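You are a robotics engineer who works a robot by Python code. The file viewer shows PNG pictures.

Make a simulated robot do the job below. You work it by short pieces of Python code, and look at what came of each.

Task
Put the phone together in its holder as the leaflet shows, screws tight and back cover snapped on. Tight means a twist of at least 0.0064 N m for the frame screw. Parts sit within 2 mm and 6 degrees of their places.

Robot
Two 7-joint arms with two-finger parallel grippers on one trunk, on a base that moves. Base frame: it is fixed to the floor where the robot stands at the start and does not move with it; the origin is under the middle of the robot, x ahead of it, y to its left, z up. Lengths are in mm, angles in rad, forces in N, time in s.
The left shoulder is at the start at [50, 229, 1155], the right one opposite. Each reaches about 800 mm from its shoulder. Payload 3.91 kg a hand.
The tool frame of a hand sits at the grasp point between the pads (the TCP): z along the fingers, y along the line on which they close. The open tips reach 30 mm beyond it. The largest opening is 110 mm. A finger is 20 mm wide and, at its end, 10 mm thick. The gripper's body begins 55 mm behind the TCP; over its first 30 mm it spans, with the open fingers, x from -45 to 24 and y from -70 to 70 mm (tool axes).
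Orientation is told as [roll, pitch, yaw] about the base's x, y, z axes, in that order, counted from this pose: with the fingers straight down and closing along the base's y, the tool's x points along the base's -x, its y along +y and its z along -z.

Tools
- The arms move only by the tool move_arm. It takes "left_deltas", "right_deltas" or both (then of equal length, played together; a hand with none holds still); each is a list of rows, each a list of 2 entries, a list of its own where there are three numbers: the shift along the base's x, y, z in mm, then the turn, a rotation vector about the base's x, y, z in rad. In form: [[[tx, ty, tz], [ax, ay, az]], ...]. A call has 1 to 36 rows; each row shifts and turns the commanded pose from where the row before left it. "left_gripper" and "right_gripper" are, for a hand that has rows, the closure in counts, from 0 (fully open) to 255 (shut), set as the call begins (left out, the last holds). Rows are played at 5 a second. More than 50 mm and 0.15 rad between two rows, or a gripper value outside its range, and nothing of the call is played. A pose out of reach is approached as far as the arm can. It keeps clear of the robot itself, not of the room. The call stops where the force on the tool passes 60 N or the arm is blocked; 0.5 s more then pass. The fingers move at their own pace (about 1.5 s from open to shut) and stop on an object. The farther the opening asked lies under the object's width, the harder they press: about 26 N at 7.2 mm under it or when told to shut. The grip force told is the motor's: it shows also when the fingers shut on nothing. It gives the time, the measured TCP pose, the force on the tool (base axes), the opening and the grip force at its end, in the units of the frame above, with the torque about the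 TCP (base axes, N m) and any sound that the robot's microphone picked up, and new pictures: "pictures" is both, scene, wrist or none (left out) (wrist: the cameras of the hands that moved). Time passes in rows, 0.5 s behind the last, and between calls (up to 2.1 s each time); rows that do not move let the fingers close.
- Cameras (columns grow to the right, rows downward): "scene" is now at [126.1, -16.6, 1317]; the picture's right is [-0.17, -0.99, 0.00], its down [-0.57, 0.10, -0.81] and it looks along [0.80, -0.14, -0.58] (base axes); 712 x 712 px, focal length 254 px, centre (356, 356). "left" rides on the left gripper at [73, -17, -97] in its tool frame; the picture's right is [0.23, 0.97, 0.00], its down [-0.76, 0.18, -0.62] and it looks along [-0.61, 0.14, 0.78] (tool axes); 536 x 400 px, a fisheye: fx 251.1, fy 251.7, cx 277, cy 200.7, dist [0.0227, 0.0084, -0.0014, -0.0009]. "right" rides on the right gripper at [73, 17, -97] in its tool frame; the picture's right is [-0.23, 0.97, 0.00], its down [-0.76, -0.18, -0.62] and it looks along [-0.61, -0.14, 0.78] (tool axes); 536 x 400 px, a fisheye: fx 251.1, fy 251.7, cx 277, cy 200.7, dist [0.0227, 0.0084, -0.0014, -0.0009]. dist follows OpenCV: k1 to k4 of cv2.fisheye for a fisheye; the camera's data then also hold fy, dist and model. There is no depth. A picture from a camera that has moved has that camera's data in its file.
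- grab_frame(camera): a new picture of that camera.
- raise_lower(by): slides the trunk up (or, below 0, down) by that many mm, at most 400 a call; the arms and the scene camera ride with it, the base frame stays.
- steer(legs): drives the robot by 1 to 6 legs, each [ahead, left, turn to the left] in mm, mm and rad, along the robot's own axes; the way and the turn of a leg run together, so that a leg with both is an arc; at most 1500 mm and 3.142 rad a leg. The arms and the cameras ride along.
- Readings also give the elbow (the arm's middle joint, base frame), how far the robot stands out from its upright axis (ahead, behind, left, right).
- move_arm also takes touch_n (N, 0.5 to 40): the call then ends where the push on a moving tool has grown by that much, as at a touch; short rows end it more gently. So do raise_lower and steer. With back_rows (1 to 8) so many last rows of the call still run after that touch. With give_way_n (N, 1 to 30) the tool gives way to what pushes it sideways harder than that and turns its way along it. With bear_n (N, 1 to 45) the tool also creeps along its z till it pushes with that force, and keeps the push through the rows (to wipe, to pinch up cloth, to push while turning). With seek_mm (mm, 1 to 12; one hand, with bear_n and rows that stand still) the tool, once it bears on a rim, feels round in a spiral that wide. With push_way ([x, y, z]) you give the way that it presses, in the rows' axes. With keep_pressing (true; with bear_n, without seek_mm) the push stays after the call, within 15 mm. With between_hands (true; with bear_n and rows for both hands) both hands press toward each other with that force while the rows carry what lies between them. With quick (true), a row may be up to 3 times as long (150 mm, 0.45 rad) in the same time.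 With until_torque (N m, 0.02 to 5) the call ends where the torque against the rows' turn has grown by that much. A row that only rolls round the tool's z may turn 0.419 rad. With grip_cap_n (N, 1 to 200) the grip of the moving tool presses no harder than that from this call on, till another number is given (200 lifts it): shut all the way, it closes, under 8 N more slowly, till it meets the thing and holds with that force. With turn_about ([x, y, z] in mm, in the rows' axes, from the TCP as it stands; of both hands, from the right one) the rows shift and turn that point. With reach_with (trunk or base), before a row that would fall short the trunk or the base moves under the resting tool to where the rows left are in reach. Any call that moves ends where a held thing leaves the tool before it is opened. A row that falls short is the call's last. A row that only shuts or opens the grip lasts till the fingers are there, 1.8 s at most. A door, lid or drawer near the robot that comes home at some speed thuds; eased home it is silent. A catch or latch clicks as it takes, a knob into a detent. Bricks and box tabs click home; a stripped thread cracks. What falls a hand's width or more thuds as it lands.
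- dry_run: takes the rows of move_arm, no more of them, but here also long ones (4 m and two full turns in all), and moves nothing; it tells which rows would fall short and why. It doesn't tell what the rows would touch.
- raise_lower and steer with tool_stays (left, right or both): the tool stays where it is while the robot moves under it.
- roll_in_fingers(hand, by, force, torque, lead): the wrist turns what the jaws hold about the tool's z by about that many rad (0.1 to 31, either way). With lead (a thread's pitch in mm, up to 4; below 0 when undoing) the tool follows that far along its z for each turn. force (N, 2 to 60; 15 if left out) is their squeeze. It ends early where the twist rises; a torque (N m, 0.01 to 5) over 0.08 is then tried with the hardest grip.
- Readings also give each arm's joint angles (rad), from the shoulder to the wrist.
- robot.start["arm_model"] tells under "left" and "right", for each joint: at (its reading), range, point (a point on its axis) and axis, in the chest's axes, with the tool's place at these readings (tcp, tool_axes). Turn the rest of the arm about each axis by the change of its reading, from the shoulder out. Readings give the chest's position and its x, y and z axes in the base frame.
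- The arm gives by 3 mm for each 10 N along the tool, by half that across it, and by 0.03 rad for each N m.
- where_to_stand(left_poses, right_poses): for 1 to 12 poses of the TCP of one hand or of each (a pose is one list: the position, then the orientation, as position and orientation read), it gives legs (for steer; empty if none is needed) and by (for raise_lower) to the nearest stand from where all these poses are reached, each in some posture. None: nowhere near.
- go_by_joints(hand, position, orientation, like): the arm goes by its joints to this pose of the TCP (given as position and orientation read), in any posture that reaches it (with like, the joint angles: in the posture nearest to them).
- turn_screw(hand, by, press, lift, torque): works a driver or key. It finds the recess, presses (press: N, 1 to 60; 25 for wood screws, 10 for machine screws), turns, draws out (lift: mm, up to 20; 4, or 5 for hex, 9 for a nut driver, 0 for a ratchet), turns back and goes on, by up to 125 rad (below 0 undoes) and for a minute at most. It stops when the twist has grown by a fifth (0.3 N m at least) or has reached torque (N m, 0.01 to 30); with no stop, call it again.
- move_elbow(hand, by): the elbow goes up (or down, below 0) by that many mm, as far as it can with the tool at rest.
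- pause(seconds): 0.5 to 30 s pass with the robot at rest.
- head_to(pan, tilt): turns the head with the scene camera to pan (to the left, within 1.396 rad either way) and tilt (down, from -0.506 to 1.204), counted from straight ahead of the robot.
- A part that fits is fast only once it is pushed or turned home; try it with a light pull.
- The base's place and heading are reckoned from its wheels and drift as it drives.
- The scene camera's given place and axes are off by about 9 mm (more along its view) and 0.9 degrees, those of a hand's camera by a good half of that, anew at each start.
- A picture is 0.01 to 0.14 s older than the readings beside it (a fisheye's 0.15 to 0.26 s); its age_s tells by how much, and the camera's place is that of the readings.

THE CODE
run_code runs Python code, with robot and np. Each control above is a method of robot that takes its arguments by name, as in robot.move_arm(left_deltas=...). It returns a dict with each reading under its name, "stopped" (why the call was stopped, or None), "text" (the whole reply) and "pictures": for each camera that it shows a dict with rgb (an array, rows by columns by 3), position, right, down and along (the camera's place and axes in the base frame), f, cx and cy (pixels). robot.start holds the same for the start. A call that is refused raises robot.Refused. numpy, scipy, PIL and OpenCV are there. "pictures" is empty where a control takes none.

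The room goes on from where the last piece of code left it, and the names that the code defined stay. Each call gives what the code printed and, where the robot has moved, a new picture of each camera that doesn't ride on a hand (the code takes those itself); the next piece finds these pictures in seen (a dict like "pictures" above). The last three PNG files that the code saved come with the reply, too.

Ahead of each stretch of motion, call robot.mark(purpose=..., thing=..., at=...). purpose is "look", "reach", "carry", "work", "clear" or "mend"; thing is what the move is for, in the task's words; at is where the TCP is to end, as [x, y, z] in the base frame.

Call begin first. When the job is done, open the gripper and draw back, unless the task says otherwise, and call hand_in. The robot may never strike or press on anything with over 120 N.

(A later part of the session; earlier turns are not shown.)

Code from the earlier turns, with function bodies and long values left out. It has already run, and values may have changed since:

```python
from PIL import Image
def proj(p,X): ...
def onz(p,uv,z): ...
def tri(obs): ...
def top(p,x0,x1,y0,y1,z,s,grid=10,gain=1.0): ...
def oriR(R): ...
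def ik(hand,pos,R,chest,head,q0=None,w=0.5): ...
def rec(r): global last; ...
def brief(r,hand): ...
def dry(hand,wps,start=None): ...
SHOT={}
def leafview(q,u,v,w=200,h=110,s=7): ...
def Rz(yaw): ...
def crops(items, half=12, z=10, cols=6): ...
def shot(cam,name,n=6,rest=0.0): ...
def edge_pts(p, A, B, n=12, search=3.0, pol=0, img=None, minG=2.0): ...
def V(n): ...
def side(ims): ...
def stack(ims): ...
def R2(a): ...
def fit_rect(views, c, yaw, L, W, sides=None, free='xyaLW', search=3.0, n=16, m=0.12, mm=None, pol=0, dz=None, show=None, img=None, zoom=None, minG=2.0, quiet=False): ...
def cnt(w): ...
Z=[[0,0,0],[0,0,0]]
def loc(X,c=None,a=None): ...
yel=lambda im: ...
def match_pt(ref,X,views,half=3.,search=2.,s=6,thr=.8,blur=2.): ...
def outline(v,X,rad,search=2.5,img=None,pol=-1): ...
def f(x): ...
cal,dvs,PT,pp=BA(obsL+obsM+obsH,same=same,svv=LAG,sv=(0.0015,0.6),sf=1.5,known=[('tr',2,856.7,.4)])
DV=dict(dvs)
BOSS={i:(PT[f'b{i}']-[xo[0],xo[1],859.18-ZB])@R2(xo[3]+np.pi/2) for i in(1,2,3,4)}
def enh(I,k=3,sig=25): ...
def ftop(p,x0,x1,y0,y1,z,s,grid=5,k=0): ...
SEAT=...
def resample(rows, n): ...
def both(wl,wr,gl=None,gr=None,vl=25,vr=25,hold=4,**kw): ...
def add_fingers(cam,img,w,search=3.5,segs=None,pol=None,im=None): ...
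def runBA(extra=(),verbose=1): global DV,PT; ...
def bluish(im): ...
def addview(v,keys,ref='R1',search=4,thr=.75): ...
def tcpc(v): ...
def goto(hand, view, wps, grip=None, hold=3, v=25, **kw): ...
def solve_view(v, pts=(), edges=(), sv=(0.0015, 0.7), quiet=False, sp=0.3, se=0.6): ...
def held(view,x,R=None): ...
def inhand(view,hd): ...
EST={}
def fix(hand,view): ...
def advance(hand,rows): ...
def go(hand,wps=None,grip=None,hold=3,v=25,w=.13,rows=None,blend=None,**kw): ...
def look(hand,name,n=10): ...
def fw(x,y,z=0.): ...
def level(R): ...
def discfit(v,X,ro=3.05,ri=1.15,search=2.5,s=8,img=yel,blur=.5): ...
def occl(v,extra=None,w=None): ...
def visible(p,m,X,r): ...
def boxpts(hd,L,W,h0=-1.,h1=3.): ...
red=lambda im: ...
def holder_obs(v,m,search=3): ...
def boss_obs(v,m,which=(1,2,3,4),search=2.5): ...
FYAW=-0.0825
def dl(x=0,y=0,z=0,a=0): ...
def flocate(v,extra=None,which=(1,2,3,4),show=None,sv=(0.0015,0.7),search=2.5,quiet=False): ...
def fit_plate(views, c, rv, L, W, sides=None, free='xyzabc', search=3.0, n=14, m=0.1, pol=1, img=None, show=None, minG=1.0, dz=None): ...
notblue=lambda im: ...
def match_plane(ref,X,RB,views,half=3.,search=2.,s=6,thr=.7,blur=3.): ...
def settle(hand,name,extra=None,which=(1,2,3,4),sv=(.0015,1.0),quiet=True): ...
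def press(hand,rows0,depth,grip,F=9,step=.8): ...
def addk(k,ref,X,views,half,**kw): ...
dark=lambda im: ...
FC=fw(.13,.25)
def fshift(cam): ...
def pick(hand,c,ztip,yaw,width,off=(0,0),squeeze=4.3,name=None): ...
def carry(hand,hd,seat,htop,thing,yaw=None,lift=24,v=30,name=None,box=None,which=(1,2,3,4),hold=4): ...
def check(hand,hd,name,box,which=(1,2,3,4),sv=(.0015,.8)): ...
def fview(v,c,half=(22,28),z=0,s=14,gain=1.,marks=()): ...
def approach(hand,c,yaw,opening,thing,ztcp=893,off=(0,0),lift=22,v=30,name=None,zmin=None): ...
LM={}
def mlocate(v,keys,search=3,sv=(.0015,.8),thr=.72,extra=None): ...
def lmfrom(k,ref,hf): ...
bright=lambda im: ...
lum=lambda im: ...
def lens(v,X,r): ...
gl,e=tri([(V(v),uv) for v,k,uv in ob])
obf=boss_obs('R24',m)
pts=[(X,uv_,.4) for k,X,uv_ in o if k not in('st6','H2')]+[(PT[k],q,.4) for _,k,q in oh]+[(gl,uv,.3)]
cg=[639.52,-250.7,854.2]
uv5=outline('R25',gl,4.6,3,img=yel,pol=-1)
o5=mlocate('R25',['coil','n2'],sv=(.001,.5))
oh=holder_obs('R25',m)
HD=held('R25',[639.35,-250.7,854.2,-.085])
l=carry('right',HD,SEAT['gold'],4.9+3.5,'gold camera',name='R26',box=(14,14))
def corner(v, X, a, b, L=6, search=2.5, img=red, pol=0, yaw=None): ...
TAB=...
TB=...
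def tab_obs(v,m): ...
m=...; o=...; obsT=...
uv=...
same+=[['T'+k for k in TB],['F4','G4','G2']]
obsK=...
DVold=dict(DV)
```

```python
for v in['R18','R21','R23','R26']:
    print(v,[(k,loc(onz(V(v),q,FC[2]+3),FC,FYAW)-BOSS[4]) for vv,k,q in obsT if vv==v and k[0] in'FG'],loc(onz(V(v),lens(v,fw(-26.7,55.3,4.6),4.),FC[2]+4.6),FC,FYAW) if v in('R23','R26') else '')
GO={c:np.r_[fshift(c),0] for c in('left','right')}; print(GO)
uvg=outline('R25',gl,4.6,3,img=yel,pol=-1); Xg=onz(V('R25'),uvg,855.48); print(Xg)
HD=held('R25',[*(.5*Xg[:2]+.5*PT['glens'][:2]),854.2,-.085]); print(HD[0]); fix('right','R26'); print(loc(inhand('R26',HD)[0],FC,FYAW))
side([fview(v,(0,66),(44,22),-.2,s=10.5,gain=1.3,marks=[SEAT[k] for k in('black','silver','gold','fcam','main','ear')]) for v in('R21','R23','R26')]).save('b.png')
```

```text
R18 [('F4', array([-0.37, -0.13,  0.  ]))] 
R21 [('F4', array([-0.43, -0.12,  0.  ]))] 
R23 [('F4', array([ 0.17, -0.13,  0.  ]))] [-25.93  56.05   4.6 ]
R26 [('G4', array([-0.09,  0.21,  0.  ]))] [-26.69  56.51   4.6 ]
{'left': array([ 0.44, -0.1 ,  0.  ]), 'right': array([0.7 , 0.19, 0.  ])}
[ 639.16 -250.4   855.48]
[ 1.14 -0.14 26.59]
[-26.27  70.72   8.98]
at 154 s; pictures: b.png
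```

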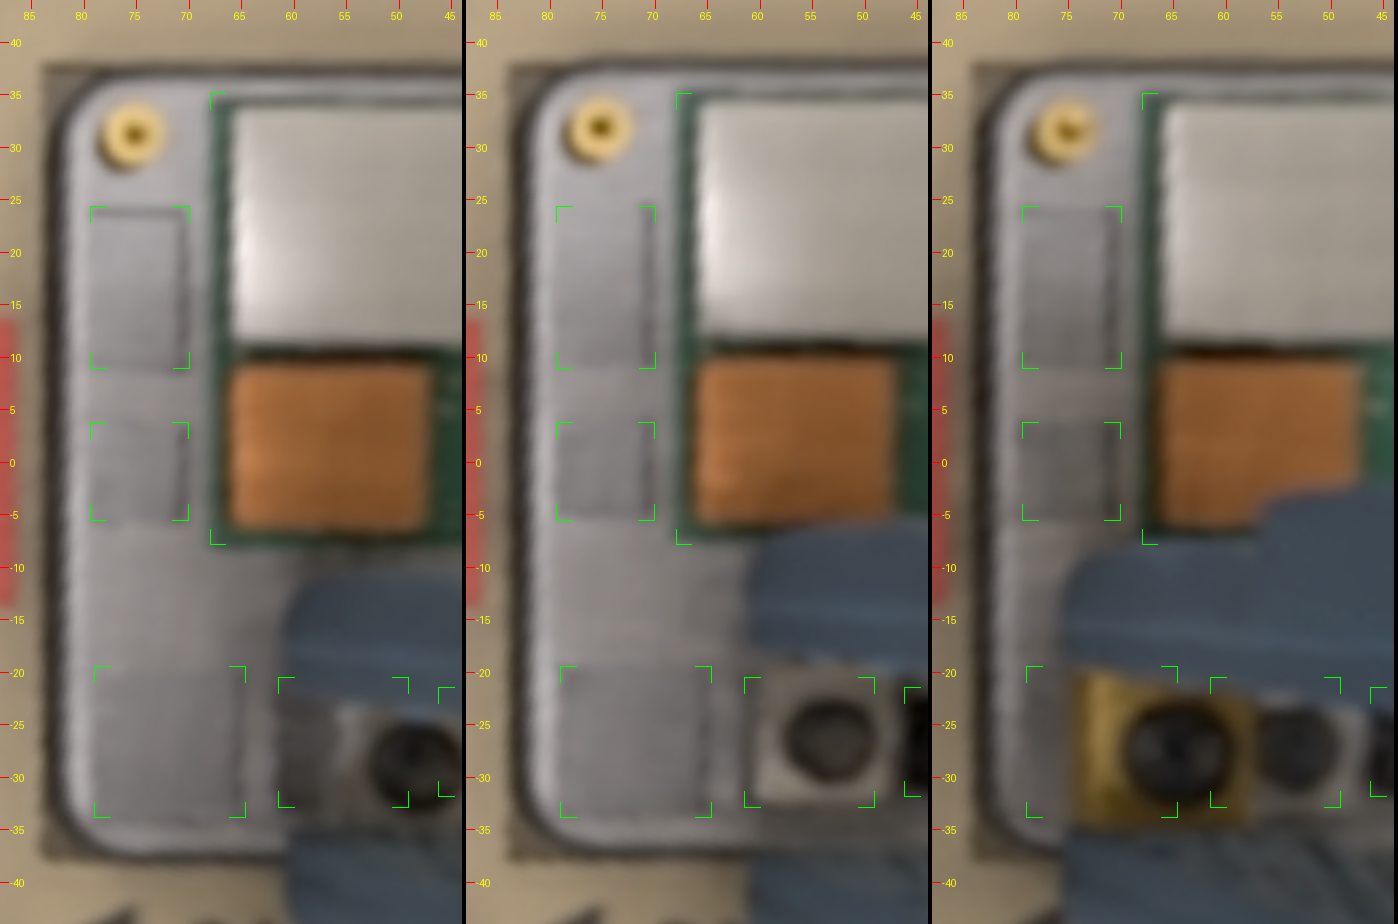

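```python
FC=fw(-.05,.3)
def flocate(v,extra=None,which=(1,2,3,4),show=None,sv=(0.0015,0.7),search=2.5,quiet=False):
    m=occl(v,extra); o=holder_obs(v,m,search+.5)+boss_obs(v,m,which,search)+tab_obs(v,m)
    pts=[(PT[k],uv,.45) if k[0]!='F' else (fw(*BOSS[int(k[1])]),uv,.35+.004*np.linalg.norm((fw(*BOSS[int(k[1])])-V(v)['position'])[:2])) for _,k,uv in o]
    if not quiet: print([k for _,k,uv in o])
    solve_view(v,pts,sv=sv,quiet=quiet)
    if show: crops(o,half=9,z=8,cols=10).save(show)
    return o
r=go('right',rows=[dl(-.45,1.35,-1.2),dl(z=-1.2),dl(z=-.6)],hold=3)
l=check('right',HD,'R27',(14,14))
```

```text
t=155.5 right pos [597.0, -26.2, 891.0] ori [-0.001, 0.001, -1.653] F [-1.0, 0.8, -0.5] w 13.2 g 12.3 stopped: None
    ["right joints allow a turn about the tool's z of: [2.967, -3.142]"]
    est [596.21 -25.88 891.32] [    0.17    -0.08 -1652.84] M [0.01, 0.0, -0.05]
R27 ['H1', 'H4', 'F4', 'Tl1', 'Tl3', 'Tl2', 'Tl4'] dv [ 0.53 -0.37  0.56] part [-26.15  71.6    5.31] yaw -0.0011 tips 1.90
at 156 s; pictures: scene
```

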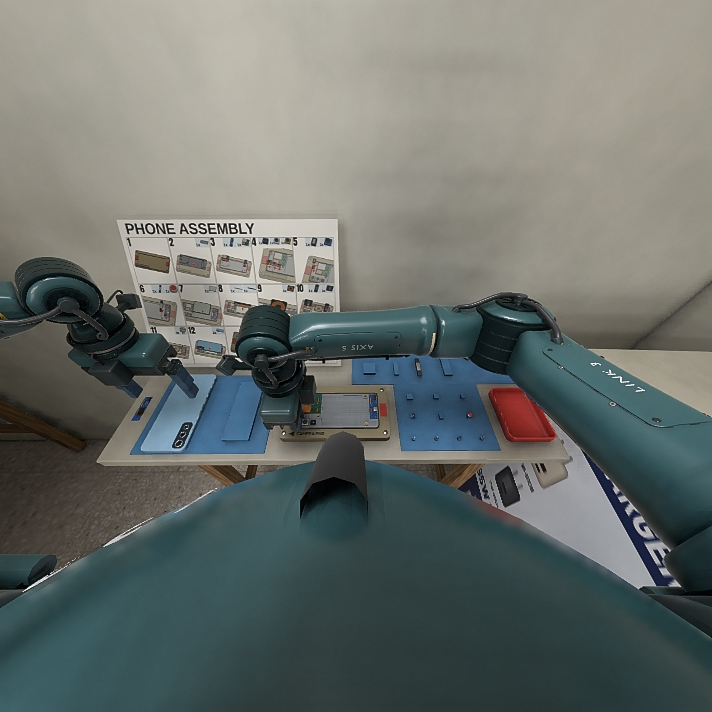

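```python
r=go('right',rows=[dl(-.5,.1,-.3)]+[dl(z=-.5)]*10,hold=0,touch_n=7)
r=rec(robot.pause(seconds=0.5)); brief(r,'right')
l=check('right',HD,'R28',(14,14),sv=(.0015,1.2))
print(outline('R25',gl,4.6,3,img=yel,pol=-1),outline('R28',inhand('R28',HD)[0]+[0,0,1.2],4.6,3,img=yel,pol=-1))
side([fview('R28',SEAT['gold'],(22,24),l[2],gain=1.5,marks=[(l[0],l[1],13.8,13.8)]),fview('R28',SEAT['gold'],(22,24),-.2,gain=1.3,marks=[SEAT[k] for k in('black','silver','gold','fcam','main')])]).save('b.png')
```

```text
t=158.4 right pos [596.1, -25.6, 888.5] ori [-0.001, 0.001, -1.653] F [0.0, 0.7, 1.1] w 13.2 g 13.0 stopped: stopped in row 11 (right hand): the force on the tool changed by as much as was asked; the commanded pose now lies on the row's line, as far along as the tool got
    ["right joints allow a turn about the tool's z of: [3.142, -3.142]", "stopped in row 11 (right hand): the force on the tool changed by as much as was asked; the commanded pose now lies on the row's line, as far along as the tool got"]
    est [596.23 -25.96 888.5 ] [    0.3     -0.02 -1652.75] M [-0.01, -0.01, -0.02]
t=158.9 right pos [596.1, -25.6, 888.5] ori [-0.001, 0.001, -1.653] F [0.0, 0.3, 0.6] w 13.2 g 12.6 stopped: None
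R28 ['H1', 'H4', 'F4', 'Tl1', 'Tl3', 'Tl2', 'Tl4'] dv [-0.58  0.17  0.02] part [-27.25  71.69   3.26] yaw -0.0009 tips -0.16
[277.19 161.7 ] [277.1  161.92]
at 159 s; pictures: scene, b.png
```

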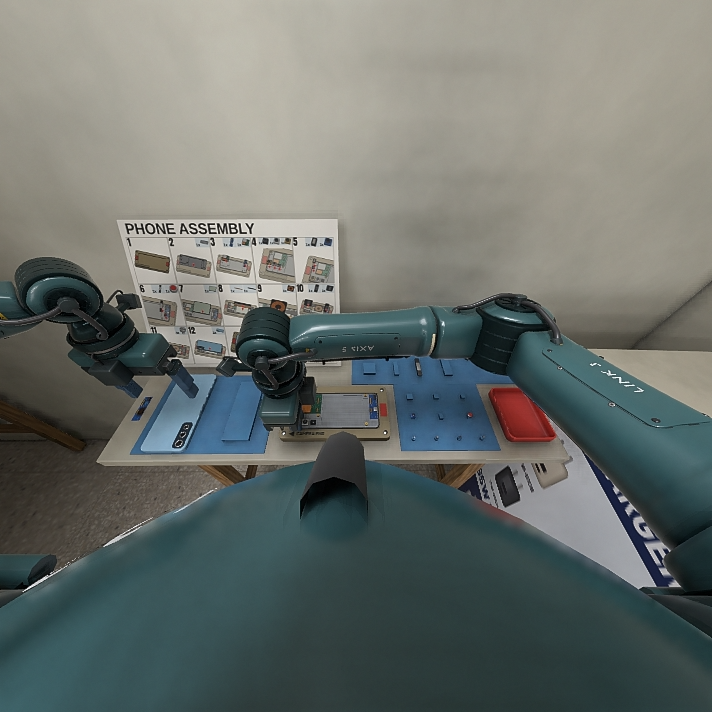

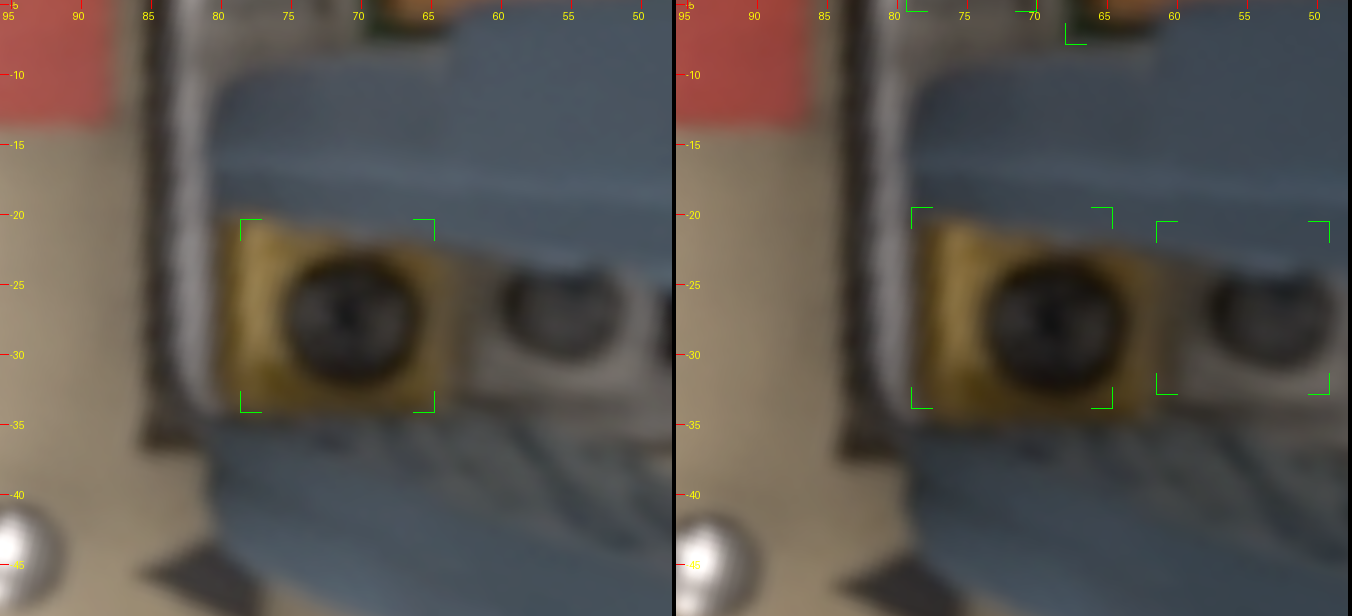

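```python
robot.mark(purpose='clear',thing='gold camera',at=list(EST['right'][0]+[0,0,8]))
r=go('right',rows=[dl(z=.3),Z,Z,dl(z=2),dl(.3,.5,3),dl(.3,.5,3)],grip=cnt(18),hold=3)
check('right',HD,'R29',None)
fview('R29',(0,60),(44,32),-.2,s=10.5,gain=1.3,marks=[SEAT[k] for k in('black','silver','gold','fcam','main','ear')]).save('b.png')
robot.mark(purpose='work',thing='gold camera',at=list(fw(-26.7,72,35)))
r=press('right',[dl(0,0,0),dl(0,0,-.5)],7.5,cnt(2),F=8)
```

```text
t=161.1 right pos [596.8, -24.5, 896.2] ori [-0.001, 0.001, -1.653] F [0.1, 0.0, 0.2] w 18.2 g 0.1 stopped: None
    ["right joints allow a turn about the tool's z of: [2.967, -3.142]"]
    est [596.31 -24.97 896.89] [    0.17    -0.01 -1652.63] M [0.01, -0.01, -0.01]
R29 ['H1', 'H4', 'F4', 'Tl1', 'Tl3', 'Tl2', 'Tl4'] dv [-0.26 -0.32 -0.02] part [-26.86  73.03  11.37] yaw -0.0009 tips 7.95
t=164.0 right pos [595.0, -26.0, 892.9] ori [-0.001, 0.001, -1.653] F [-0.2, 0.0, 0.8] w 2.8 g 0.1 stopped: stopped in row 11 (right hand): the force on the tool changed by as much as was asked; the commanded pose now lies on the row's line, as far along as the tool got
    ["right joints allow a turn about the tool's z of: [2.967, -3.142]", 'heard: snap', "stopped in row 11 (right hand): the force on the tool changed by as much as was asked; the commanded pose now lies on the row's line, as far along as the tool got"]
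    est [596.13 -24.62 892.9 ] [    0.03     0.19 -1652.6 ] M [0.01, 0.03, -0.01]
at 164 s; pictures: scene, b.png
```

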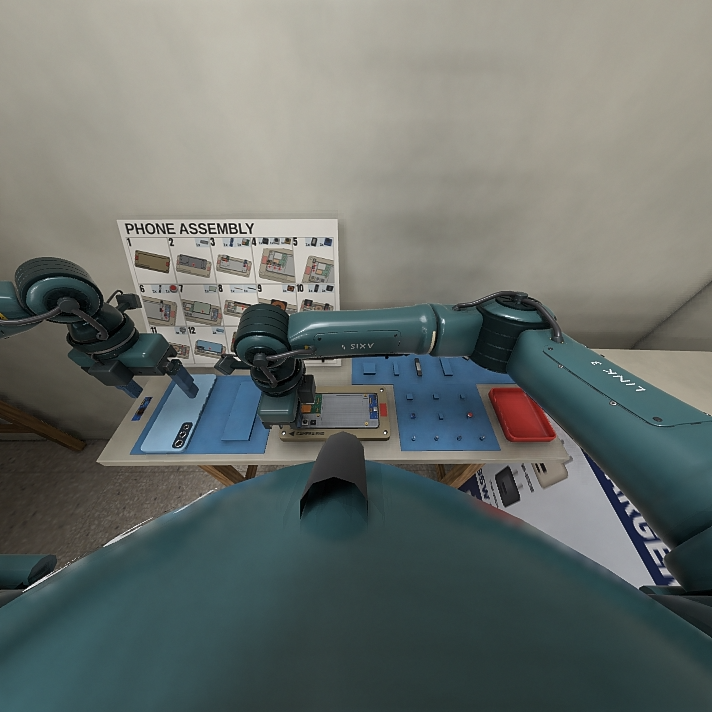

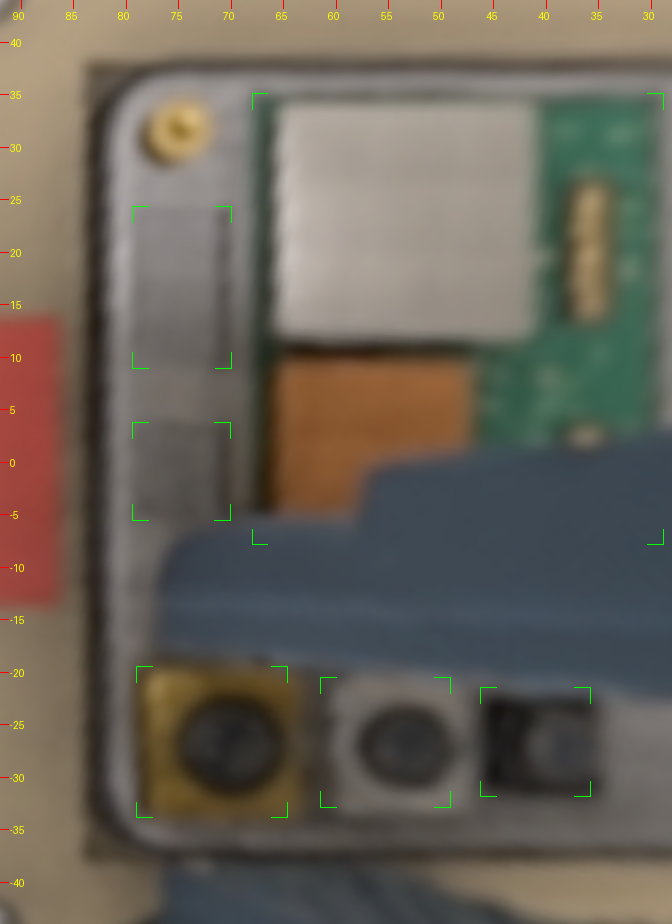

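```python
leafview(SHOT['L1'],330,70,190,100,7).save('a.png')
ims=[top(V(v),690,770,-450,-360,845.6,8,gain=1.3) for v in ['R14','R19','R24']]
side(ims).save('b.png')
side([Image.fromarray(SHOT[v]['rgb']).resize((804,600)) for v in ['R24','R29']]).save('c.png')
```

```text
at 164 s; pictures: a.png, c.png
```

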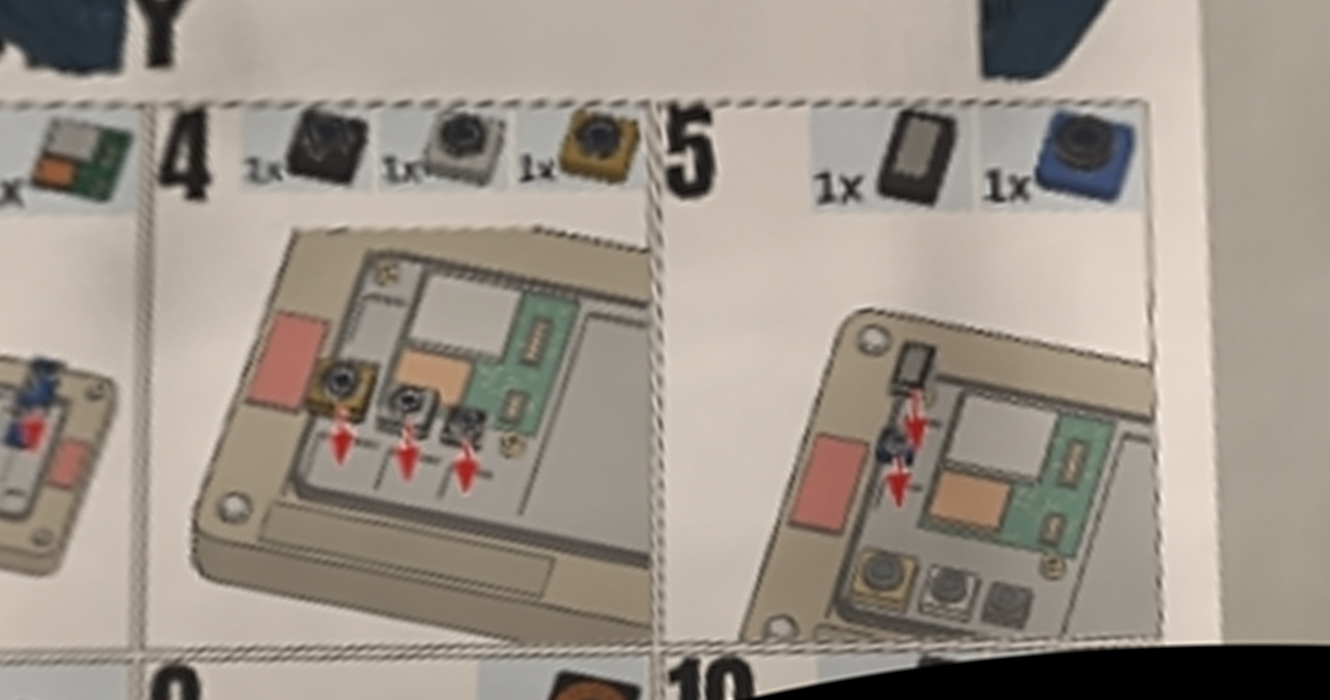

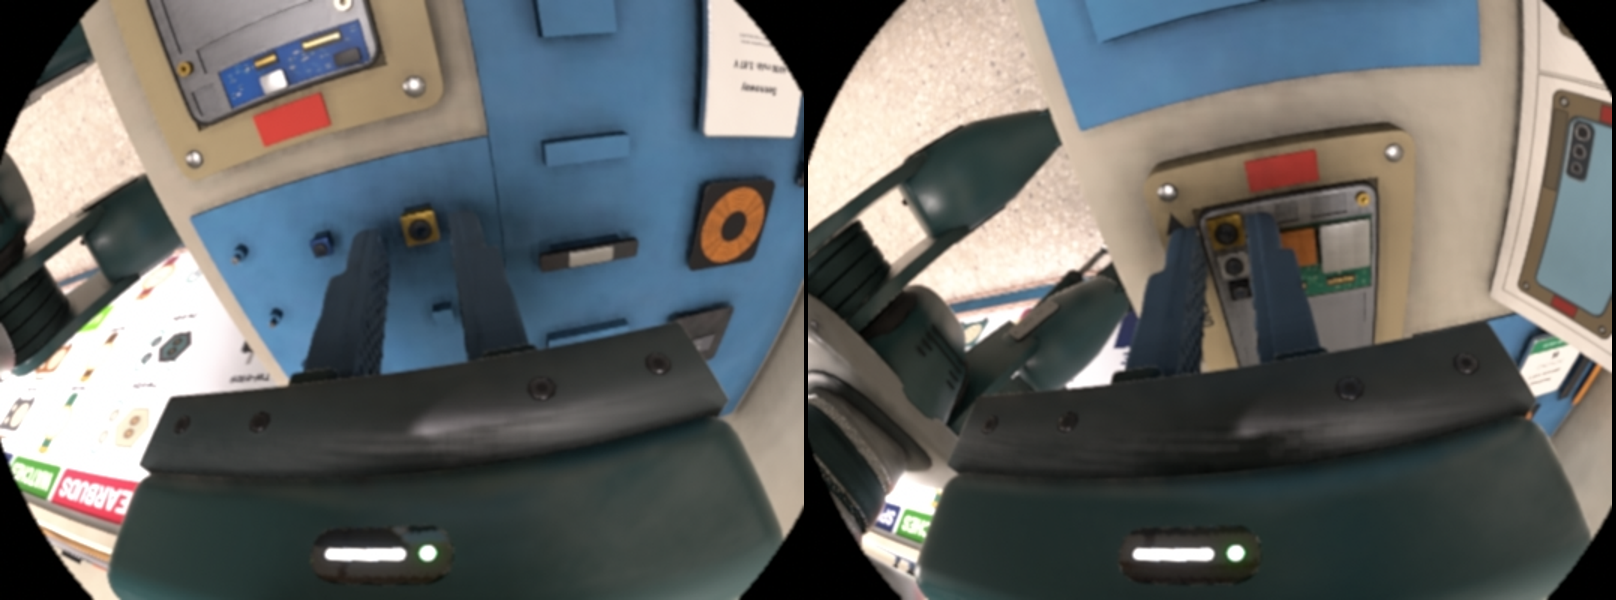

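```python
ims=[top(V(v),690,770,-450,-360,845.6,6,gain=1.3) for v in ['R1','R2','R14']]
side(ims).save('b.png')
side([Image.fromarray(SHOT[v]['rgb']).resize((804,600)) for v in ['R1','R14']]).save('c.png')
Image.fromarray(seen['scene']['rgb']).resize((1424,1424)).crop((400,400,1424,1100)).save('a.png')
for v in ['R1','R2','R3','R8','R9','R14','R19','R24']: print(v,tcpc(v)[0],oriR(tcpc(v)[1]))
```

```text
R1 [ 713.33 -299.9   925.41] [-0.    0.   -0.09]
R2 [ 715.23 -235.51  890.97] [-0.    0.   -0.09]
R3 [ 716.34 -237.51  878.69] [-0.    0.   -0.09]
R8 [ 673.59 -348.75  887.84] [-0.   -0.26 -0.09]
R9 [ 674.69 -351.04  876.33] [-0.   -0.28 -0.09]
R14 [ 630.61 -354.98  892.98] [ 0.    0.   -1.65]
R19 [ 634.97 -306.93  893.03] [ 0.   -0.   -1.66]
R24 [ 638.5  -250.54  893.7 ] [-0.   -0.   -1.66]
at 164 s; pictures: b.png, c.png, a.png
```

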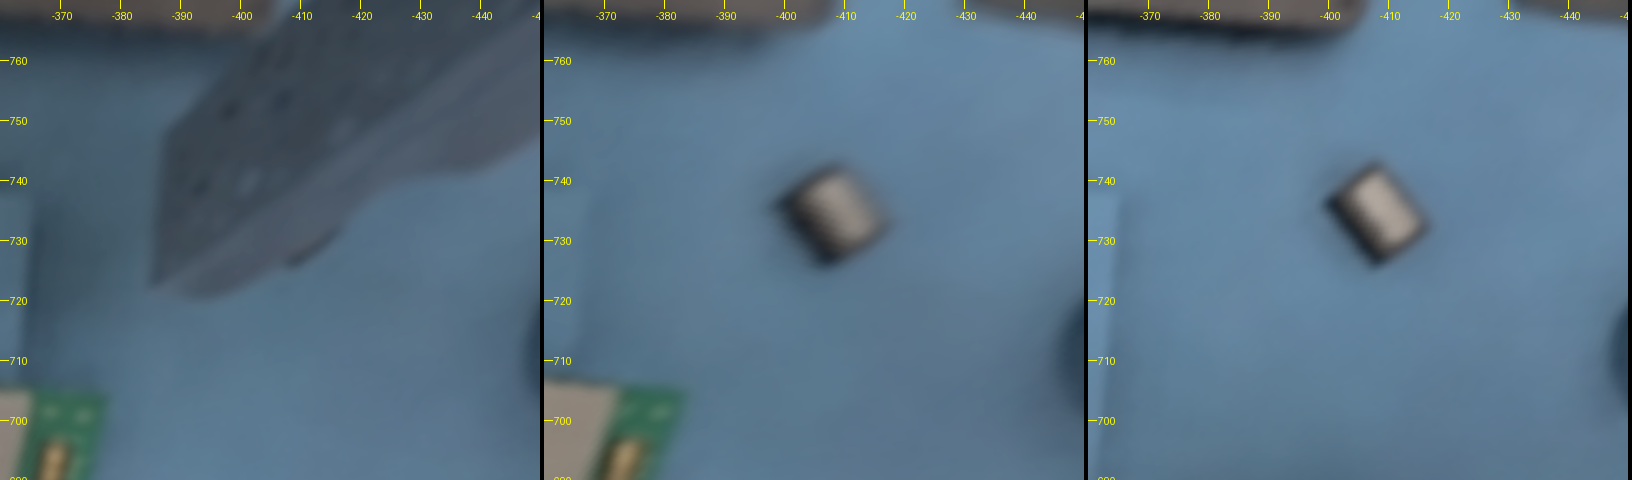

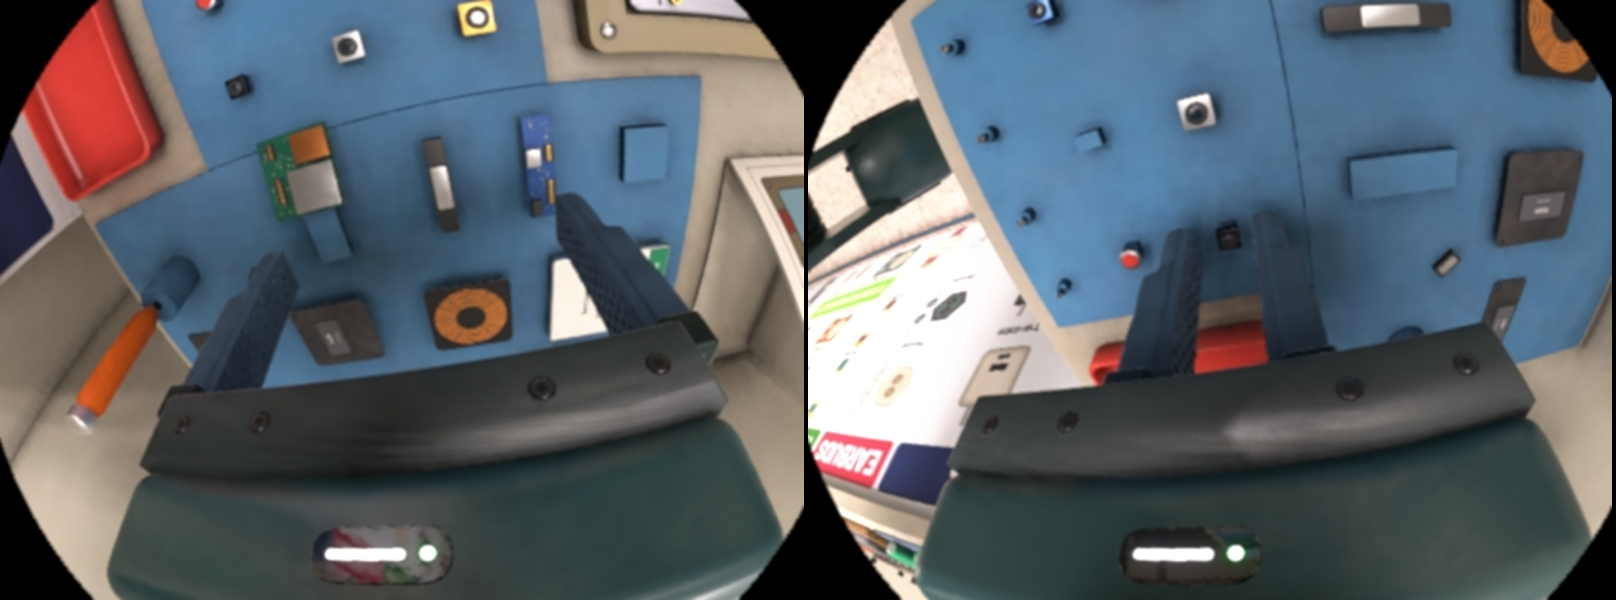

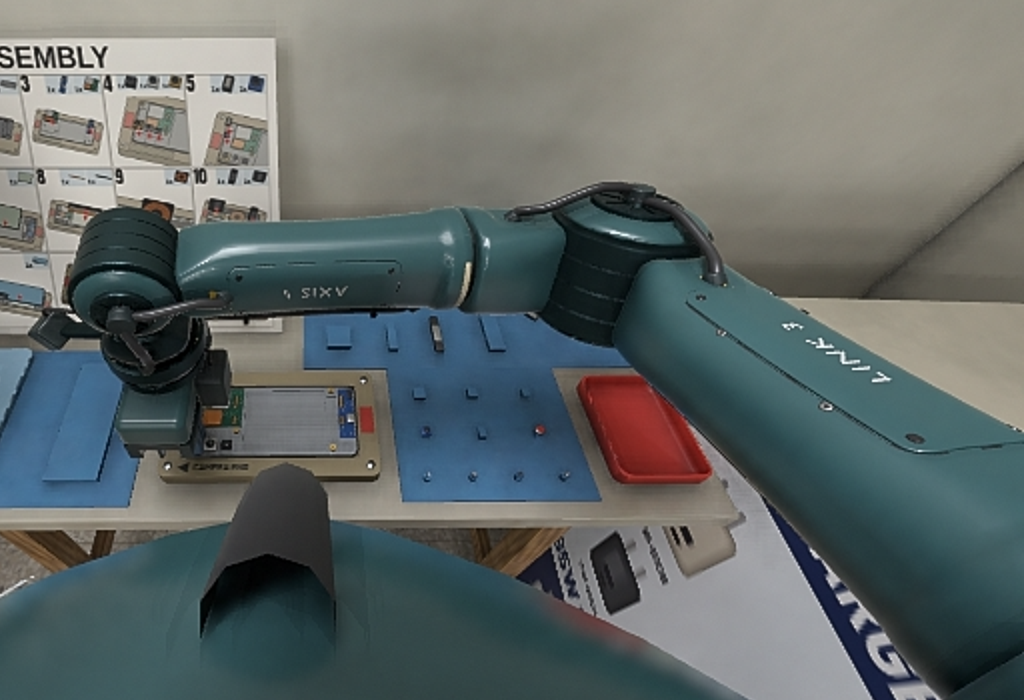

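```python
vs=['R2','R3','R8','R9','R14','R15','R19','R20']
ims=[]
for v in vs:
    uv=proj(V(v),np.array([731,-405,846.5])); m=occl(v)
    ok=0<uv[0]<536 and 0<uv[1]<400 and m[int(uv[1]),int(uv[0])]>0
    print(v,uv,ok,V(v)['position'])
    if ok: ims.append(Image.fromarray(SHOT[v]['rgb']).crop((int(uv[0])-20,int(uv[1])-20,int(uv[0])+20,int(uv[1])+20)).resize((320,320),Image.BICUBIC))
side(ims).save('a.png')
dry('right',[(np.array([596,-24.6,915.]),EST['right'][1]),(np.array([731,-380,930.]),Rz(0.68)),(np.array([731,-405,873.]),Rz(0.68))])
```

```text
R2 [110.33 220.04] True [ 644.86 -213.09  991.25]
R3 [104.97 228.15] True [ 646.01 -215.14  979.02]
R8 [231.41 207.31] False [ 579.84 -324.09  966.03]
R9 [231.89 215.92] False [ 579.1  -326.81  952.4 ]
R14 [422.25 173.51] True [ 652.01 -284.39  993.33]
R15 [429.66 182.34] True [ 652.48 -283.89  981.23]
R19 [414.78 217.97] False [ 656.82 -236.3   993.25]
R20 [419.28 229.22] False [ 657.44 -235.5   980.49]
right hand would fall short: row 3, 4 (row 3: joint 7 at its end (1 is at the shoulder); short by 11.0 mm and 0.07 rad; another posture of the arm reaches the last pose; with reach_with the robot looks for a place from which the rows are in reach)
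at 164 s; pictures: scene, a.png
```

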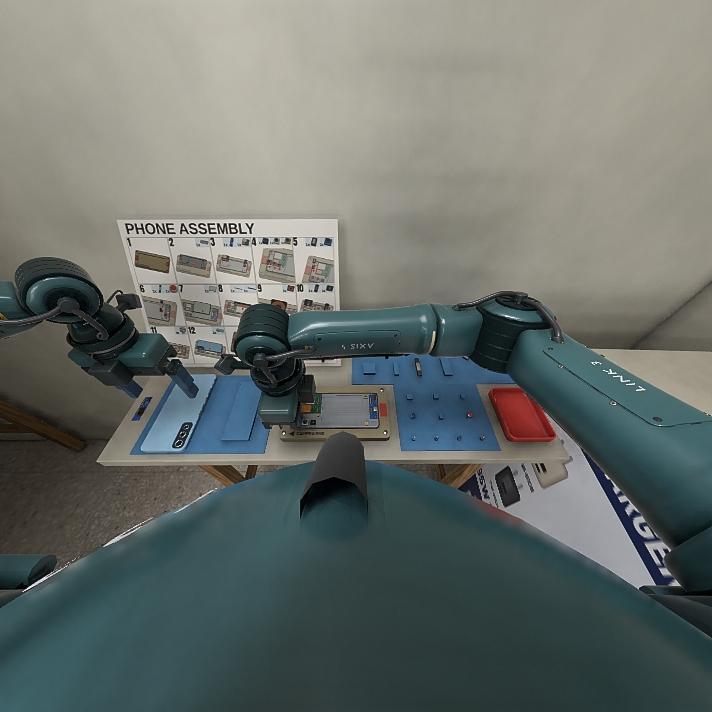

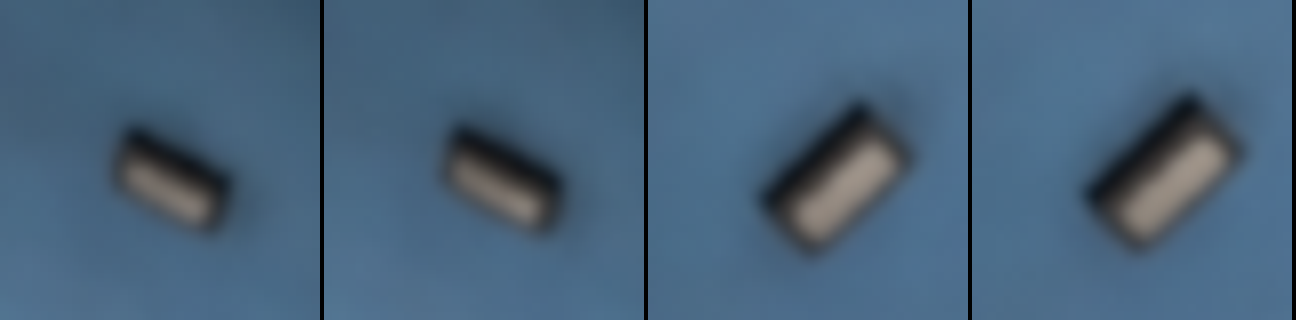

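```python
x=fit_rect(['R2','R3','R14','R15'],[733,-407,846.5],0.68,11,5,free='xyzaLW',search=2,n=8,m=.2,pol=1,img=lambda a:a[...,0].astype(float),show='a.png')
print(last['right_joints'] if 'right_joints' in last else list(last))
print([j['range'] for j in robot.start['arm_model']['right']['joints']] if 'joints' in robot.start['arm_model']['right'] else robot.start['arm_model']['right'])
```

```text
rect c [ 734.61 -408.43  846.51] yaw 0.6544 L 11.10 W 5.82 med res 0.10 [('R2', '+x', 8), ('R2', '+y', 8), ('R2', '-x', 8), ('R2', '-y', 8), ('R3', '+x', 8), ('R3', '+y', 8), ('R3', '-x', 8), ('R3', '-y', 8), ('R14', '+x', 8), ('R14', '+y', 8), ('R14', '-x', 8), ('R14', '-y', 8), ('R15', '+x', 8), ('R15', '+y', 8), ('R15', '-x', 8), ('R15', '-y', 8)]
['stopped', 'text', 'time_s', 'left_position', 'left_orientation', 'left_force', 'left_moment', 'left_gripper_width', 'left_grip_force', 'left_joint angles', 'left_elbow', 'right_position', 'right_orientation', 'right_force', 'right_moment', 'right_gripper_width', 'right_grip_force', 'right_joint angles', 'right_elbow', "right joints allow a turn about the tool's z of", 'trunk travel left (down, up)', 'robot x, y, heading', 'stands out', 'chest position', 'chest axes', 'head pan, tilt', 'heard', 'stopped in row 11 (right hand)', 'pictures']
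{'at': [-0.34174, 2.12005, 0.54437, 2.04483, -1.04772, 1.46084, -2.45428], 'range': [[-1.15192, 2.96706], [-0.40143, 2.56563], [-2.56563, 2.56563], [0.03491, 2.51327], [-2.86234, 2.86234], [-2.00713, 2.00713], [-3.00197, 3.00197]], 'point': [[50.0, -164.6, 0.0], [50.0, -229.0, 0.0], [66.3, -308.3, 45.7], [123.3, -488.0, 155.1], [209.0, -440.2, 154.5], [365.8, -311.7, 132.2], [365.9, -311.7, 77.2]], 'axis': [[0.0, -1.0, 0.0], [-0.9422, 0.0, 0.3352], [0.175, -0.8529, 0.4919], [-0.2434, 0.4467, 0.861], [0.7689, 0.6299, -0.1094], [-0.6337, 0.7736, -0.0003], [0.0004, 0.0, -1.0]], 'slides': [False, False, False, False, False, False, False], 'tcp': [365.9, -311.7, -57.8], 'tool_axes': [[-1.0, 0.001, -0.0004], [0.001, 1.0, 0.0], [0.0004, 0.0, -1.0]]}
at 164 s; pictures: a.png
```

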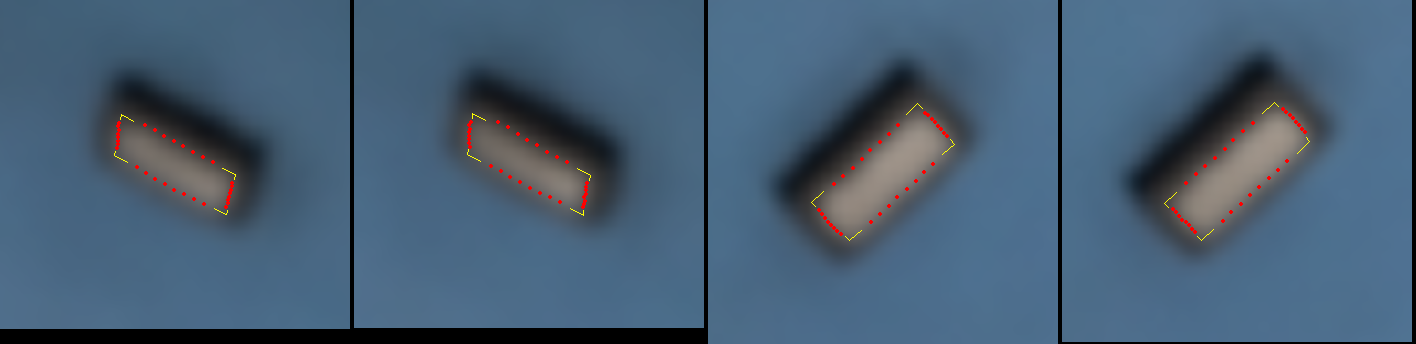

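```python
ims=[]
for v in SHOT:
    if not v.startswith(('R','P')): continue
    p=V(v); uv=proj(p,np.array([[708,-458,965.],[708,-458,850]]))
    if SHOT[v]['cam']=='right' and all(0<u[0]<536 and 0<u[1]<300 for u in uv[1:]): print(v,uv.round())
for v in ['R1','R2','R8','R9']:
    ims.append(Image.fromarray(SHOT[v]['rgb']).crop((0,100,260,330)).resize((780,690),Image.BICUBIC))
stack([side(ims[:2]),side(ims[2:])]).save('a.png')
ch=np.array(last['chest position']); q0=np.array(last['right_joint angles']); print(ch,q0,last['right_elbow'],last["right joints allow a turn about the tool's z of"])
for yaw in (0.654,0.6,0.5,-2.49):
  for dq in (0,.5,-.5):
    q,e,el=ik('right',[734.6,-408.4,873],Rz(yaw),ch,-0.096,q0+[0,0,dq,0,0,0,-(yaw+1.65)]); print(yaw,dq,q,e,el)
```

```text
P1r [[222. 203.]
 [235. 157.]]
P0r [[243. 302.]
 [248. 256.]]
R1 [[ 53. 279.]
 [119. 180.]]
R2 [[  2. 314.]
 [ 65. 216.]]
R3 [[ -5. 326.]
 [ 59. 224.]]
R4 [[ 58. 358.]
 [ 92. 279.]]
R5 [[ 56. 361.]
 [ 91. 281.]]
R6 [[ 59. 355.]
 [ 93. 276.]]
R7 [[ 57. 361.]
 [ 91. 281.]]
R8 [[141. 354.]
 [164. 209.]]
R9 [[142. 371.]
 [161. 218.]]
R10 [[ 14. 338.]
 [ 46. 275.]]
R11 [[ 13. 340.]
 [ 45. 277.]]
R12 [[ 13. 339.]
 [ 46. 276.]]
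R13 [[ 14. 335.]
 [ 47. 273.]]
R14 [[445. 358.]
 [396. 230.]]
R15 [[451. 375.]
 [401. 240.]]
R19 [[426. 373.]
 [391. 262.]]
R20 [[428. 389.]
 [394. 273.]]
R24 [[412. 384.]
 [387. 288.]]
R25 [[412. 397.]
 [388. 298.]]
[ 257.1 -100.  1154.9] [ 1.3  -0.05 -1.55  1.66 -1.84  1.62  0.11] [587.9, -328.5, 1074.1] [2.967, -3.142]
0.654 0 [ 1.73  0.77 -2.1   1.65 -1.57  1.14 -2.95] 25.232933911890374 [ 497.79 -557.26 1182.94]
0.654 0.5 [ 1.73  0.77 -2.1   1.65 -1.57  1.14 -2.95] 25.23293564136812 [ 497.78 -557.27 1182.92]
0.654 -0.5 [ 1.73  0.77 -2.1   1.65 -1.57  1.14 -2.95] 25.23293293848468 [ 497.79 -557.25 1182.96]
0.6 0 [ 1.68  0.78 -2.03  1.62 -1.57  1.19 -2.95] 18.751922986223015 [ 495.77 -560.22 1172.26]
0.6 0.5 [ 1.68  0.78 -2.03  1.62 -1.57  1.19 -2.95] 18.751925954350735 [ 495.77 -560.23 1172.23]
0.6 -0.5 [ 1.68  0.78 -2.03  1.62 -1.57  1.19 -2.95] 18.751921292777077 [ 495.78 -560.21 1172.29]
0.5 0 [ 1.6   0.8  -1.9   1.57 -1.57  1.26 -2.95] 6.307646080392309 [ 492.78 -563.61 1154.61]
0.5 0.5 [ 1.6   0.8  -1.9   1.57 -1.57  1.26 -2.95] 6.307669097062614 [ 492.77 -563.63 1154.53]
0.5 -0.5 [ 1.6   0.8  -1.9   1.57 -1.57  1.26 -2.95] 6.307634774243193 [ 492.8  -563.59 1154.69]
-2.49 0 [ 1.31  0.82 -1.48  1.54 -1.75  1.47 -0.03] 0.0020661998120122247 [ 481.23 -566.7  1098.  ]
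-2.49 0.5 [ 1.12  0.79 -1.2   1.54 -1.88  1.6  -0.06] 0.0018356190712837095 [ 474.68 -559.78 1060.26]
-2.49 -0.5 [ 1.5   0.82 -1.76  1.54 -1.61  1.33 -0.01] 0.0023398167861214893 [ 489.02 -566.16 1135.68]
at 164 s; pictures: a.png
```

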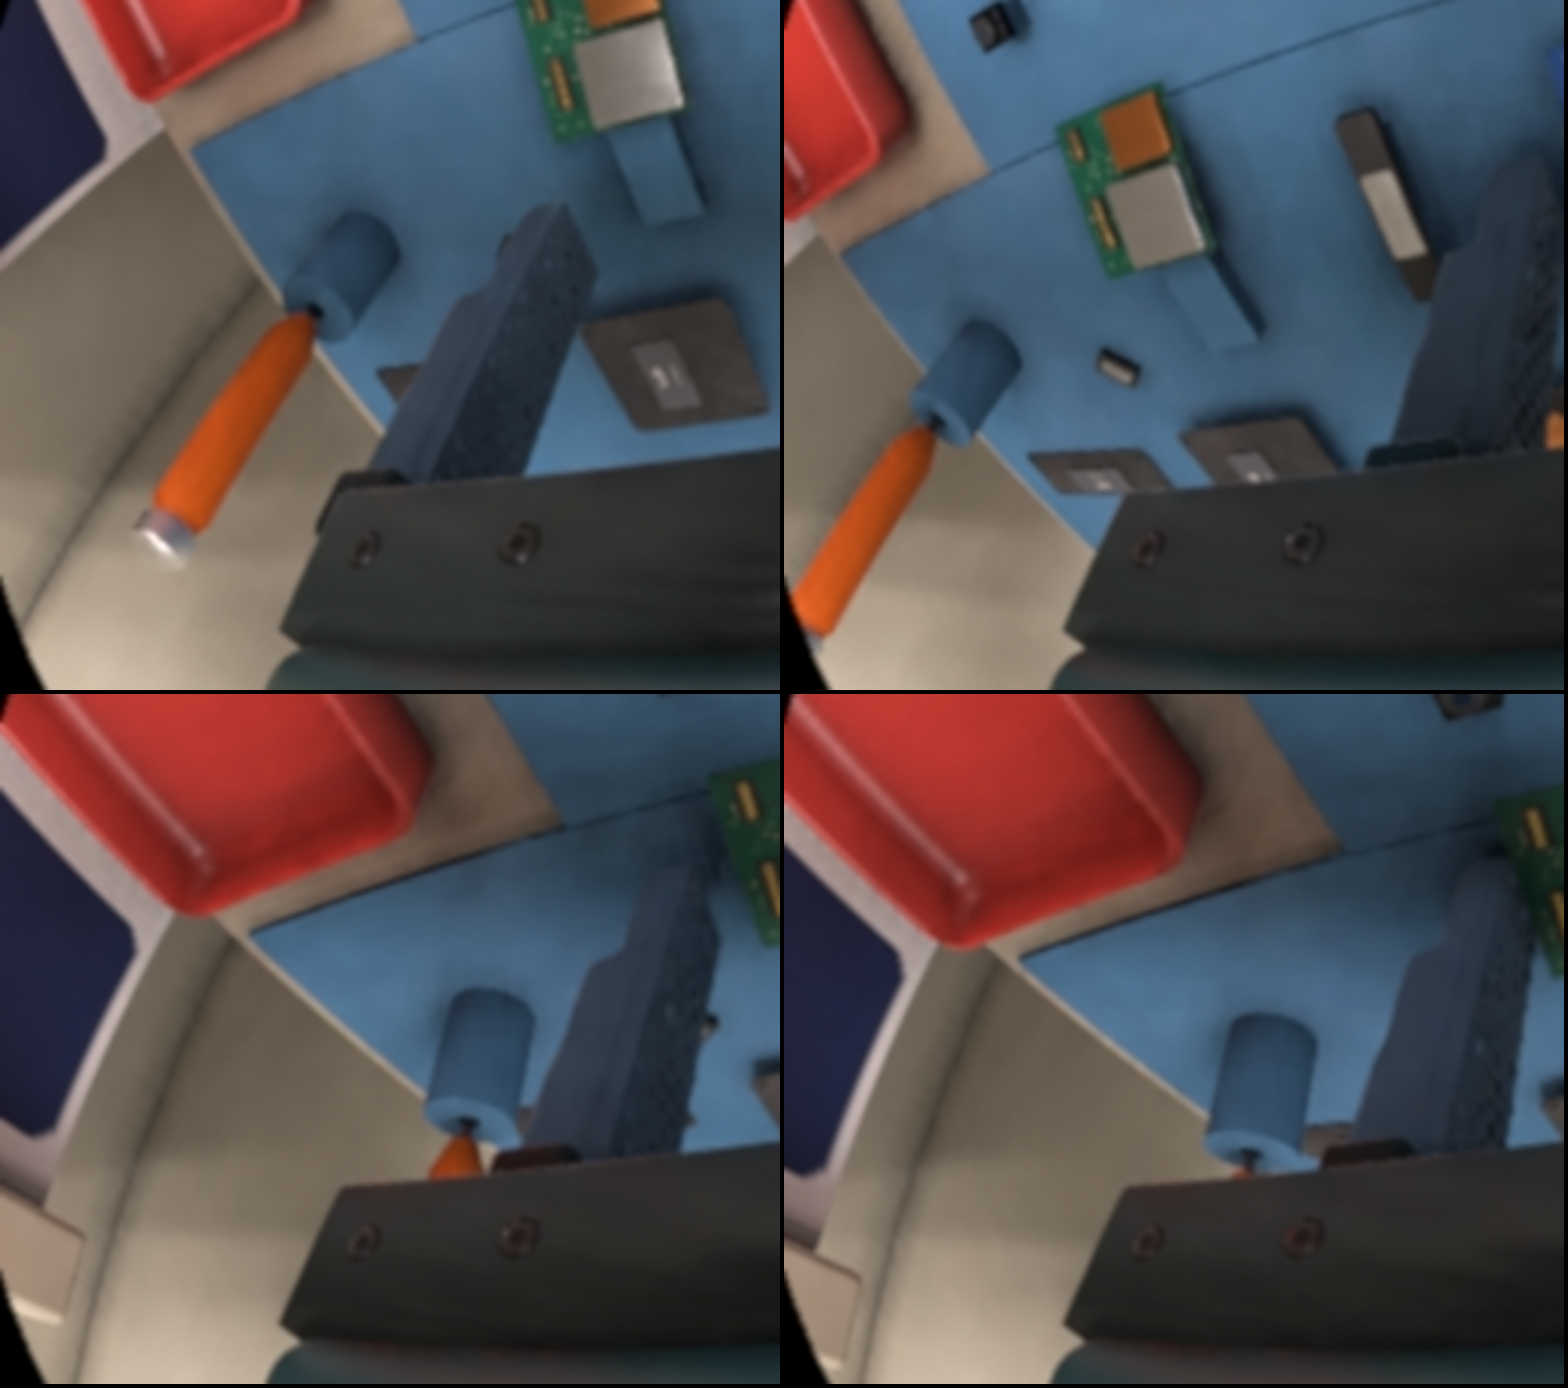

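```python
hole={'R1':(313/3,100+314/3),'R2':((936-784)/3,100+420/3),'R8':(468/3,100+(1123-694)/3),'R9':((1249-784)/3,100+(1157-694)/3)}
hole={k:(u-.33,v-.33) for k,(u,v) in hole.items()}
try: print(tri([V(k) for k in hole],[hole[k] for k in hole]))
except Exception as e: print(e)
s=shot('scene','S30',8)
I=Image.fromarray(s['rgb']); side([I.crop((200,280,340,450)).resize((840,1020),Image.BICUBIC),I.crop((50,270,200,420)).resize((900,900),Image.BICUBIC)]).save('a.png')
side([Image.fromarray(SHOT[v]['rgb']).resize((804,600)) for v in ['P1r','P0r']]).save('b.png')
```

```text
tri() takes 1 positional argument but 2 were given
at 164 s; pictures: a.png, b.png
```

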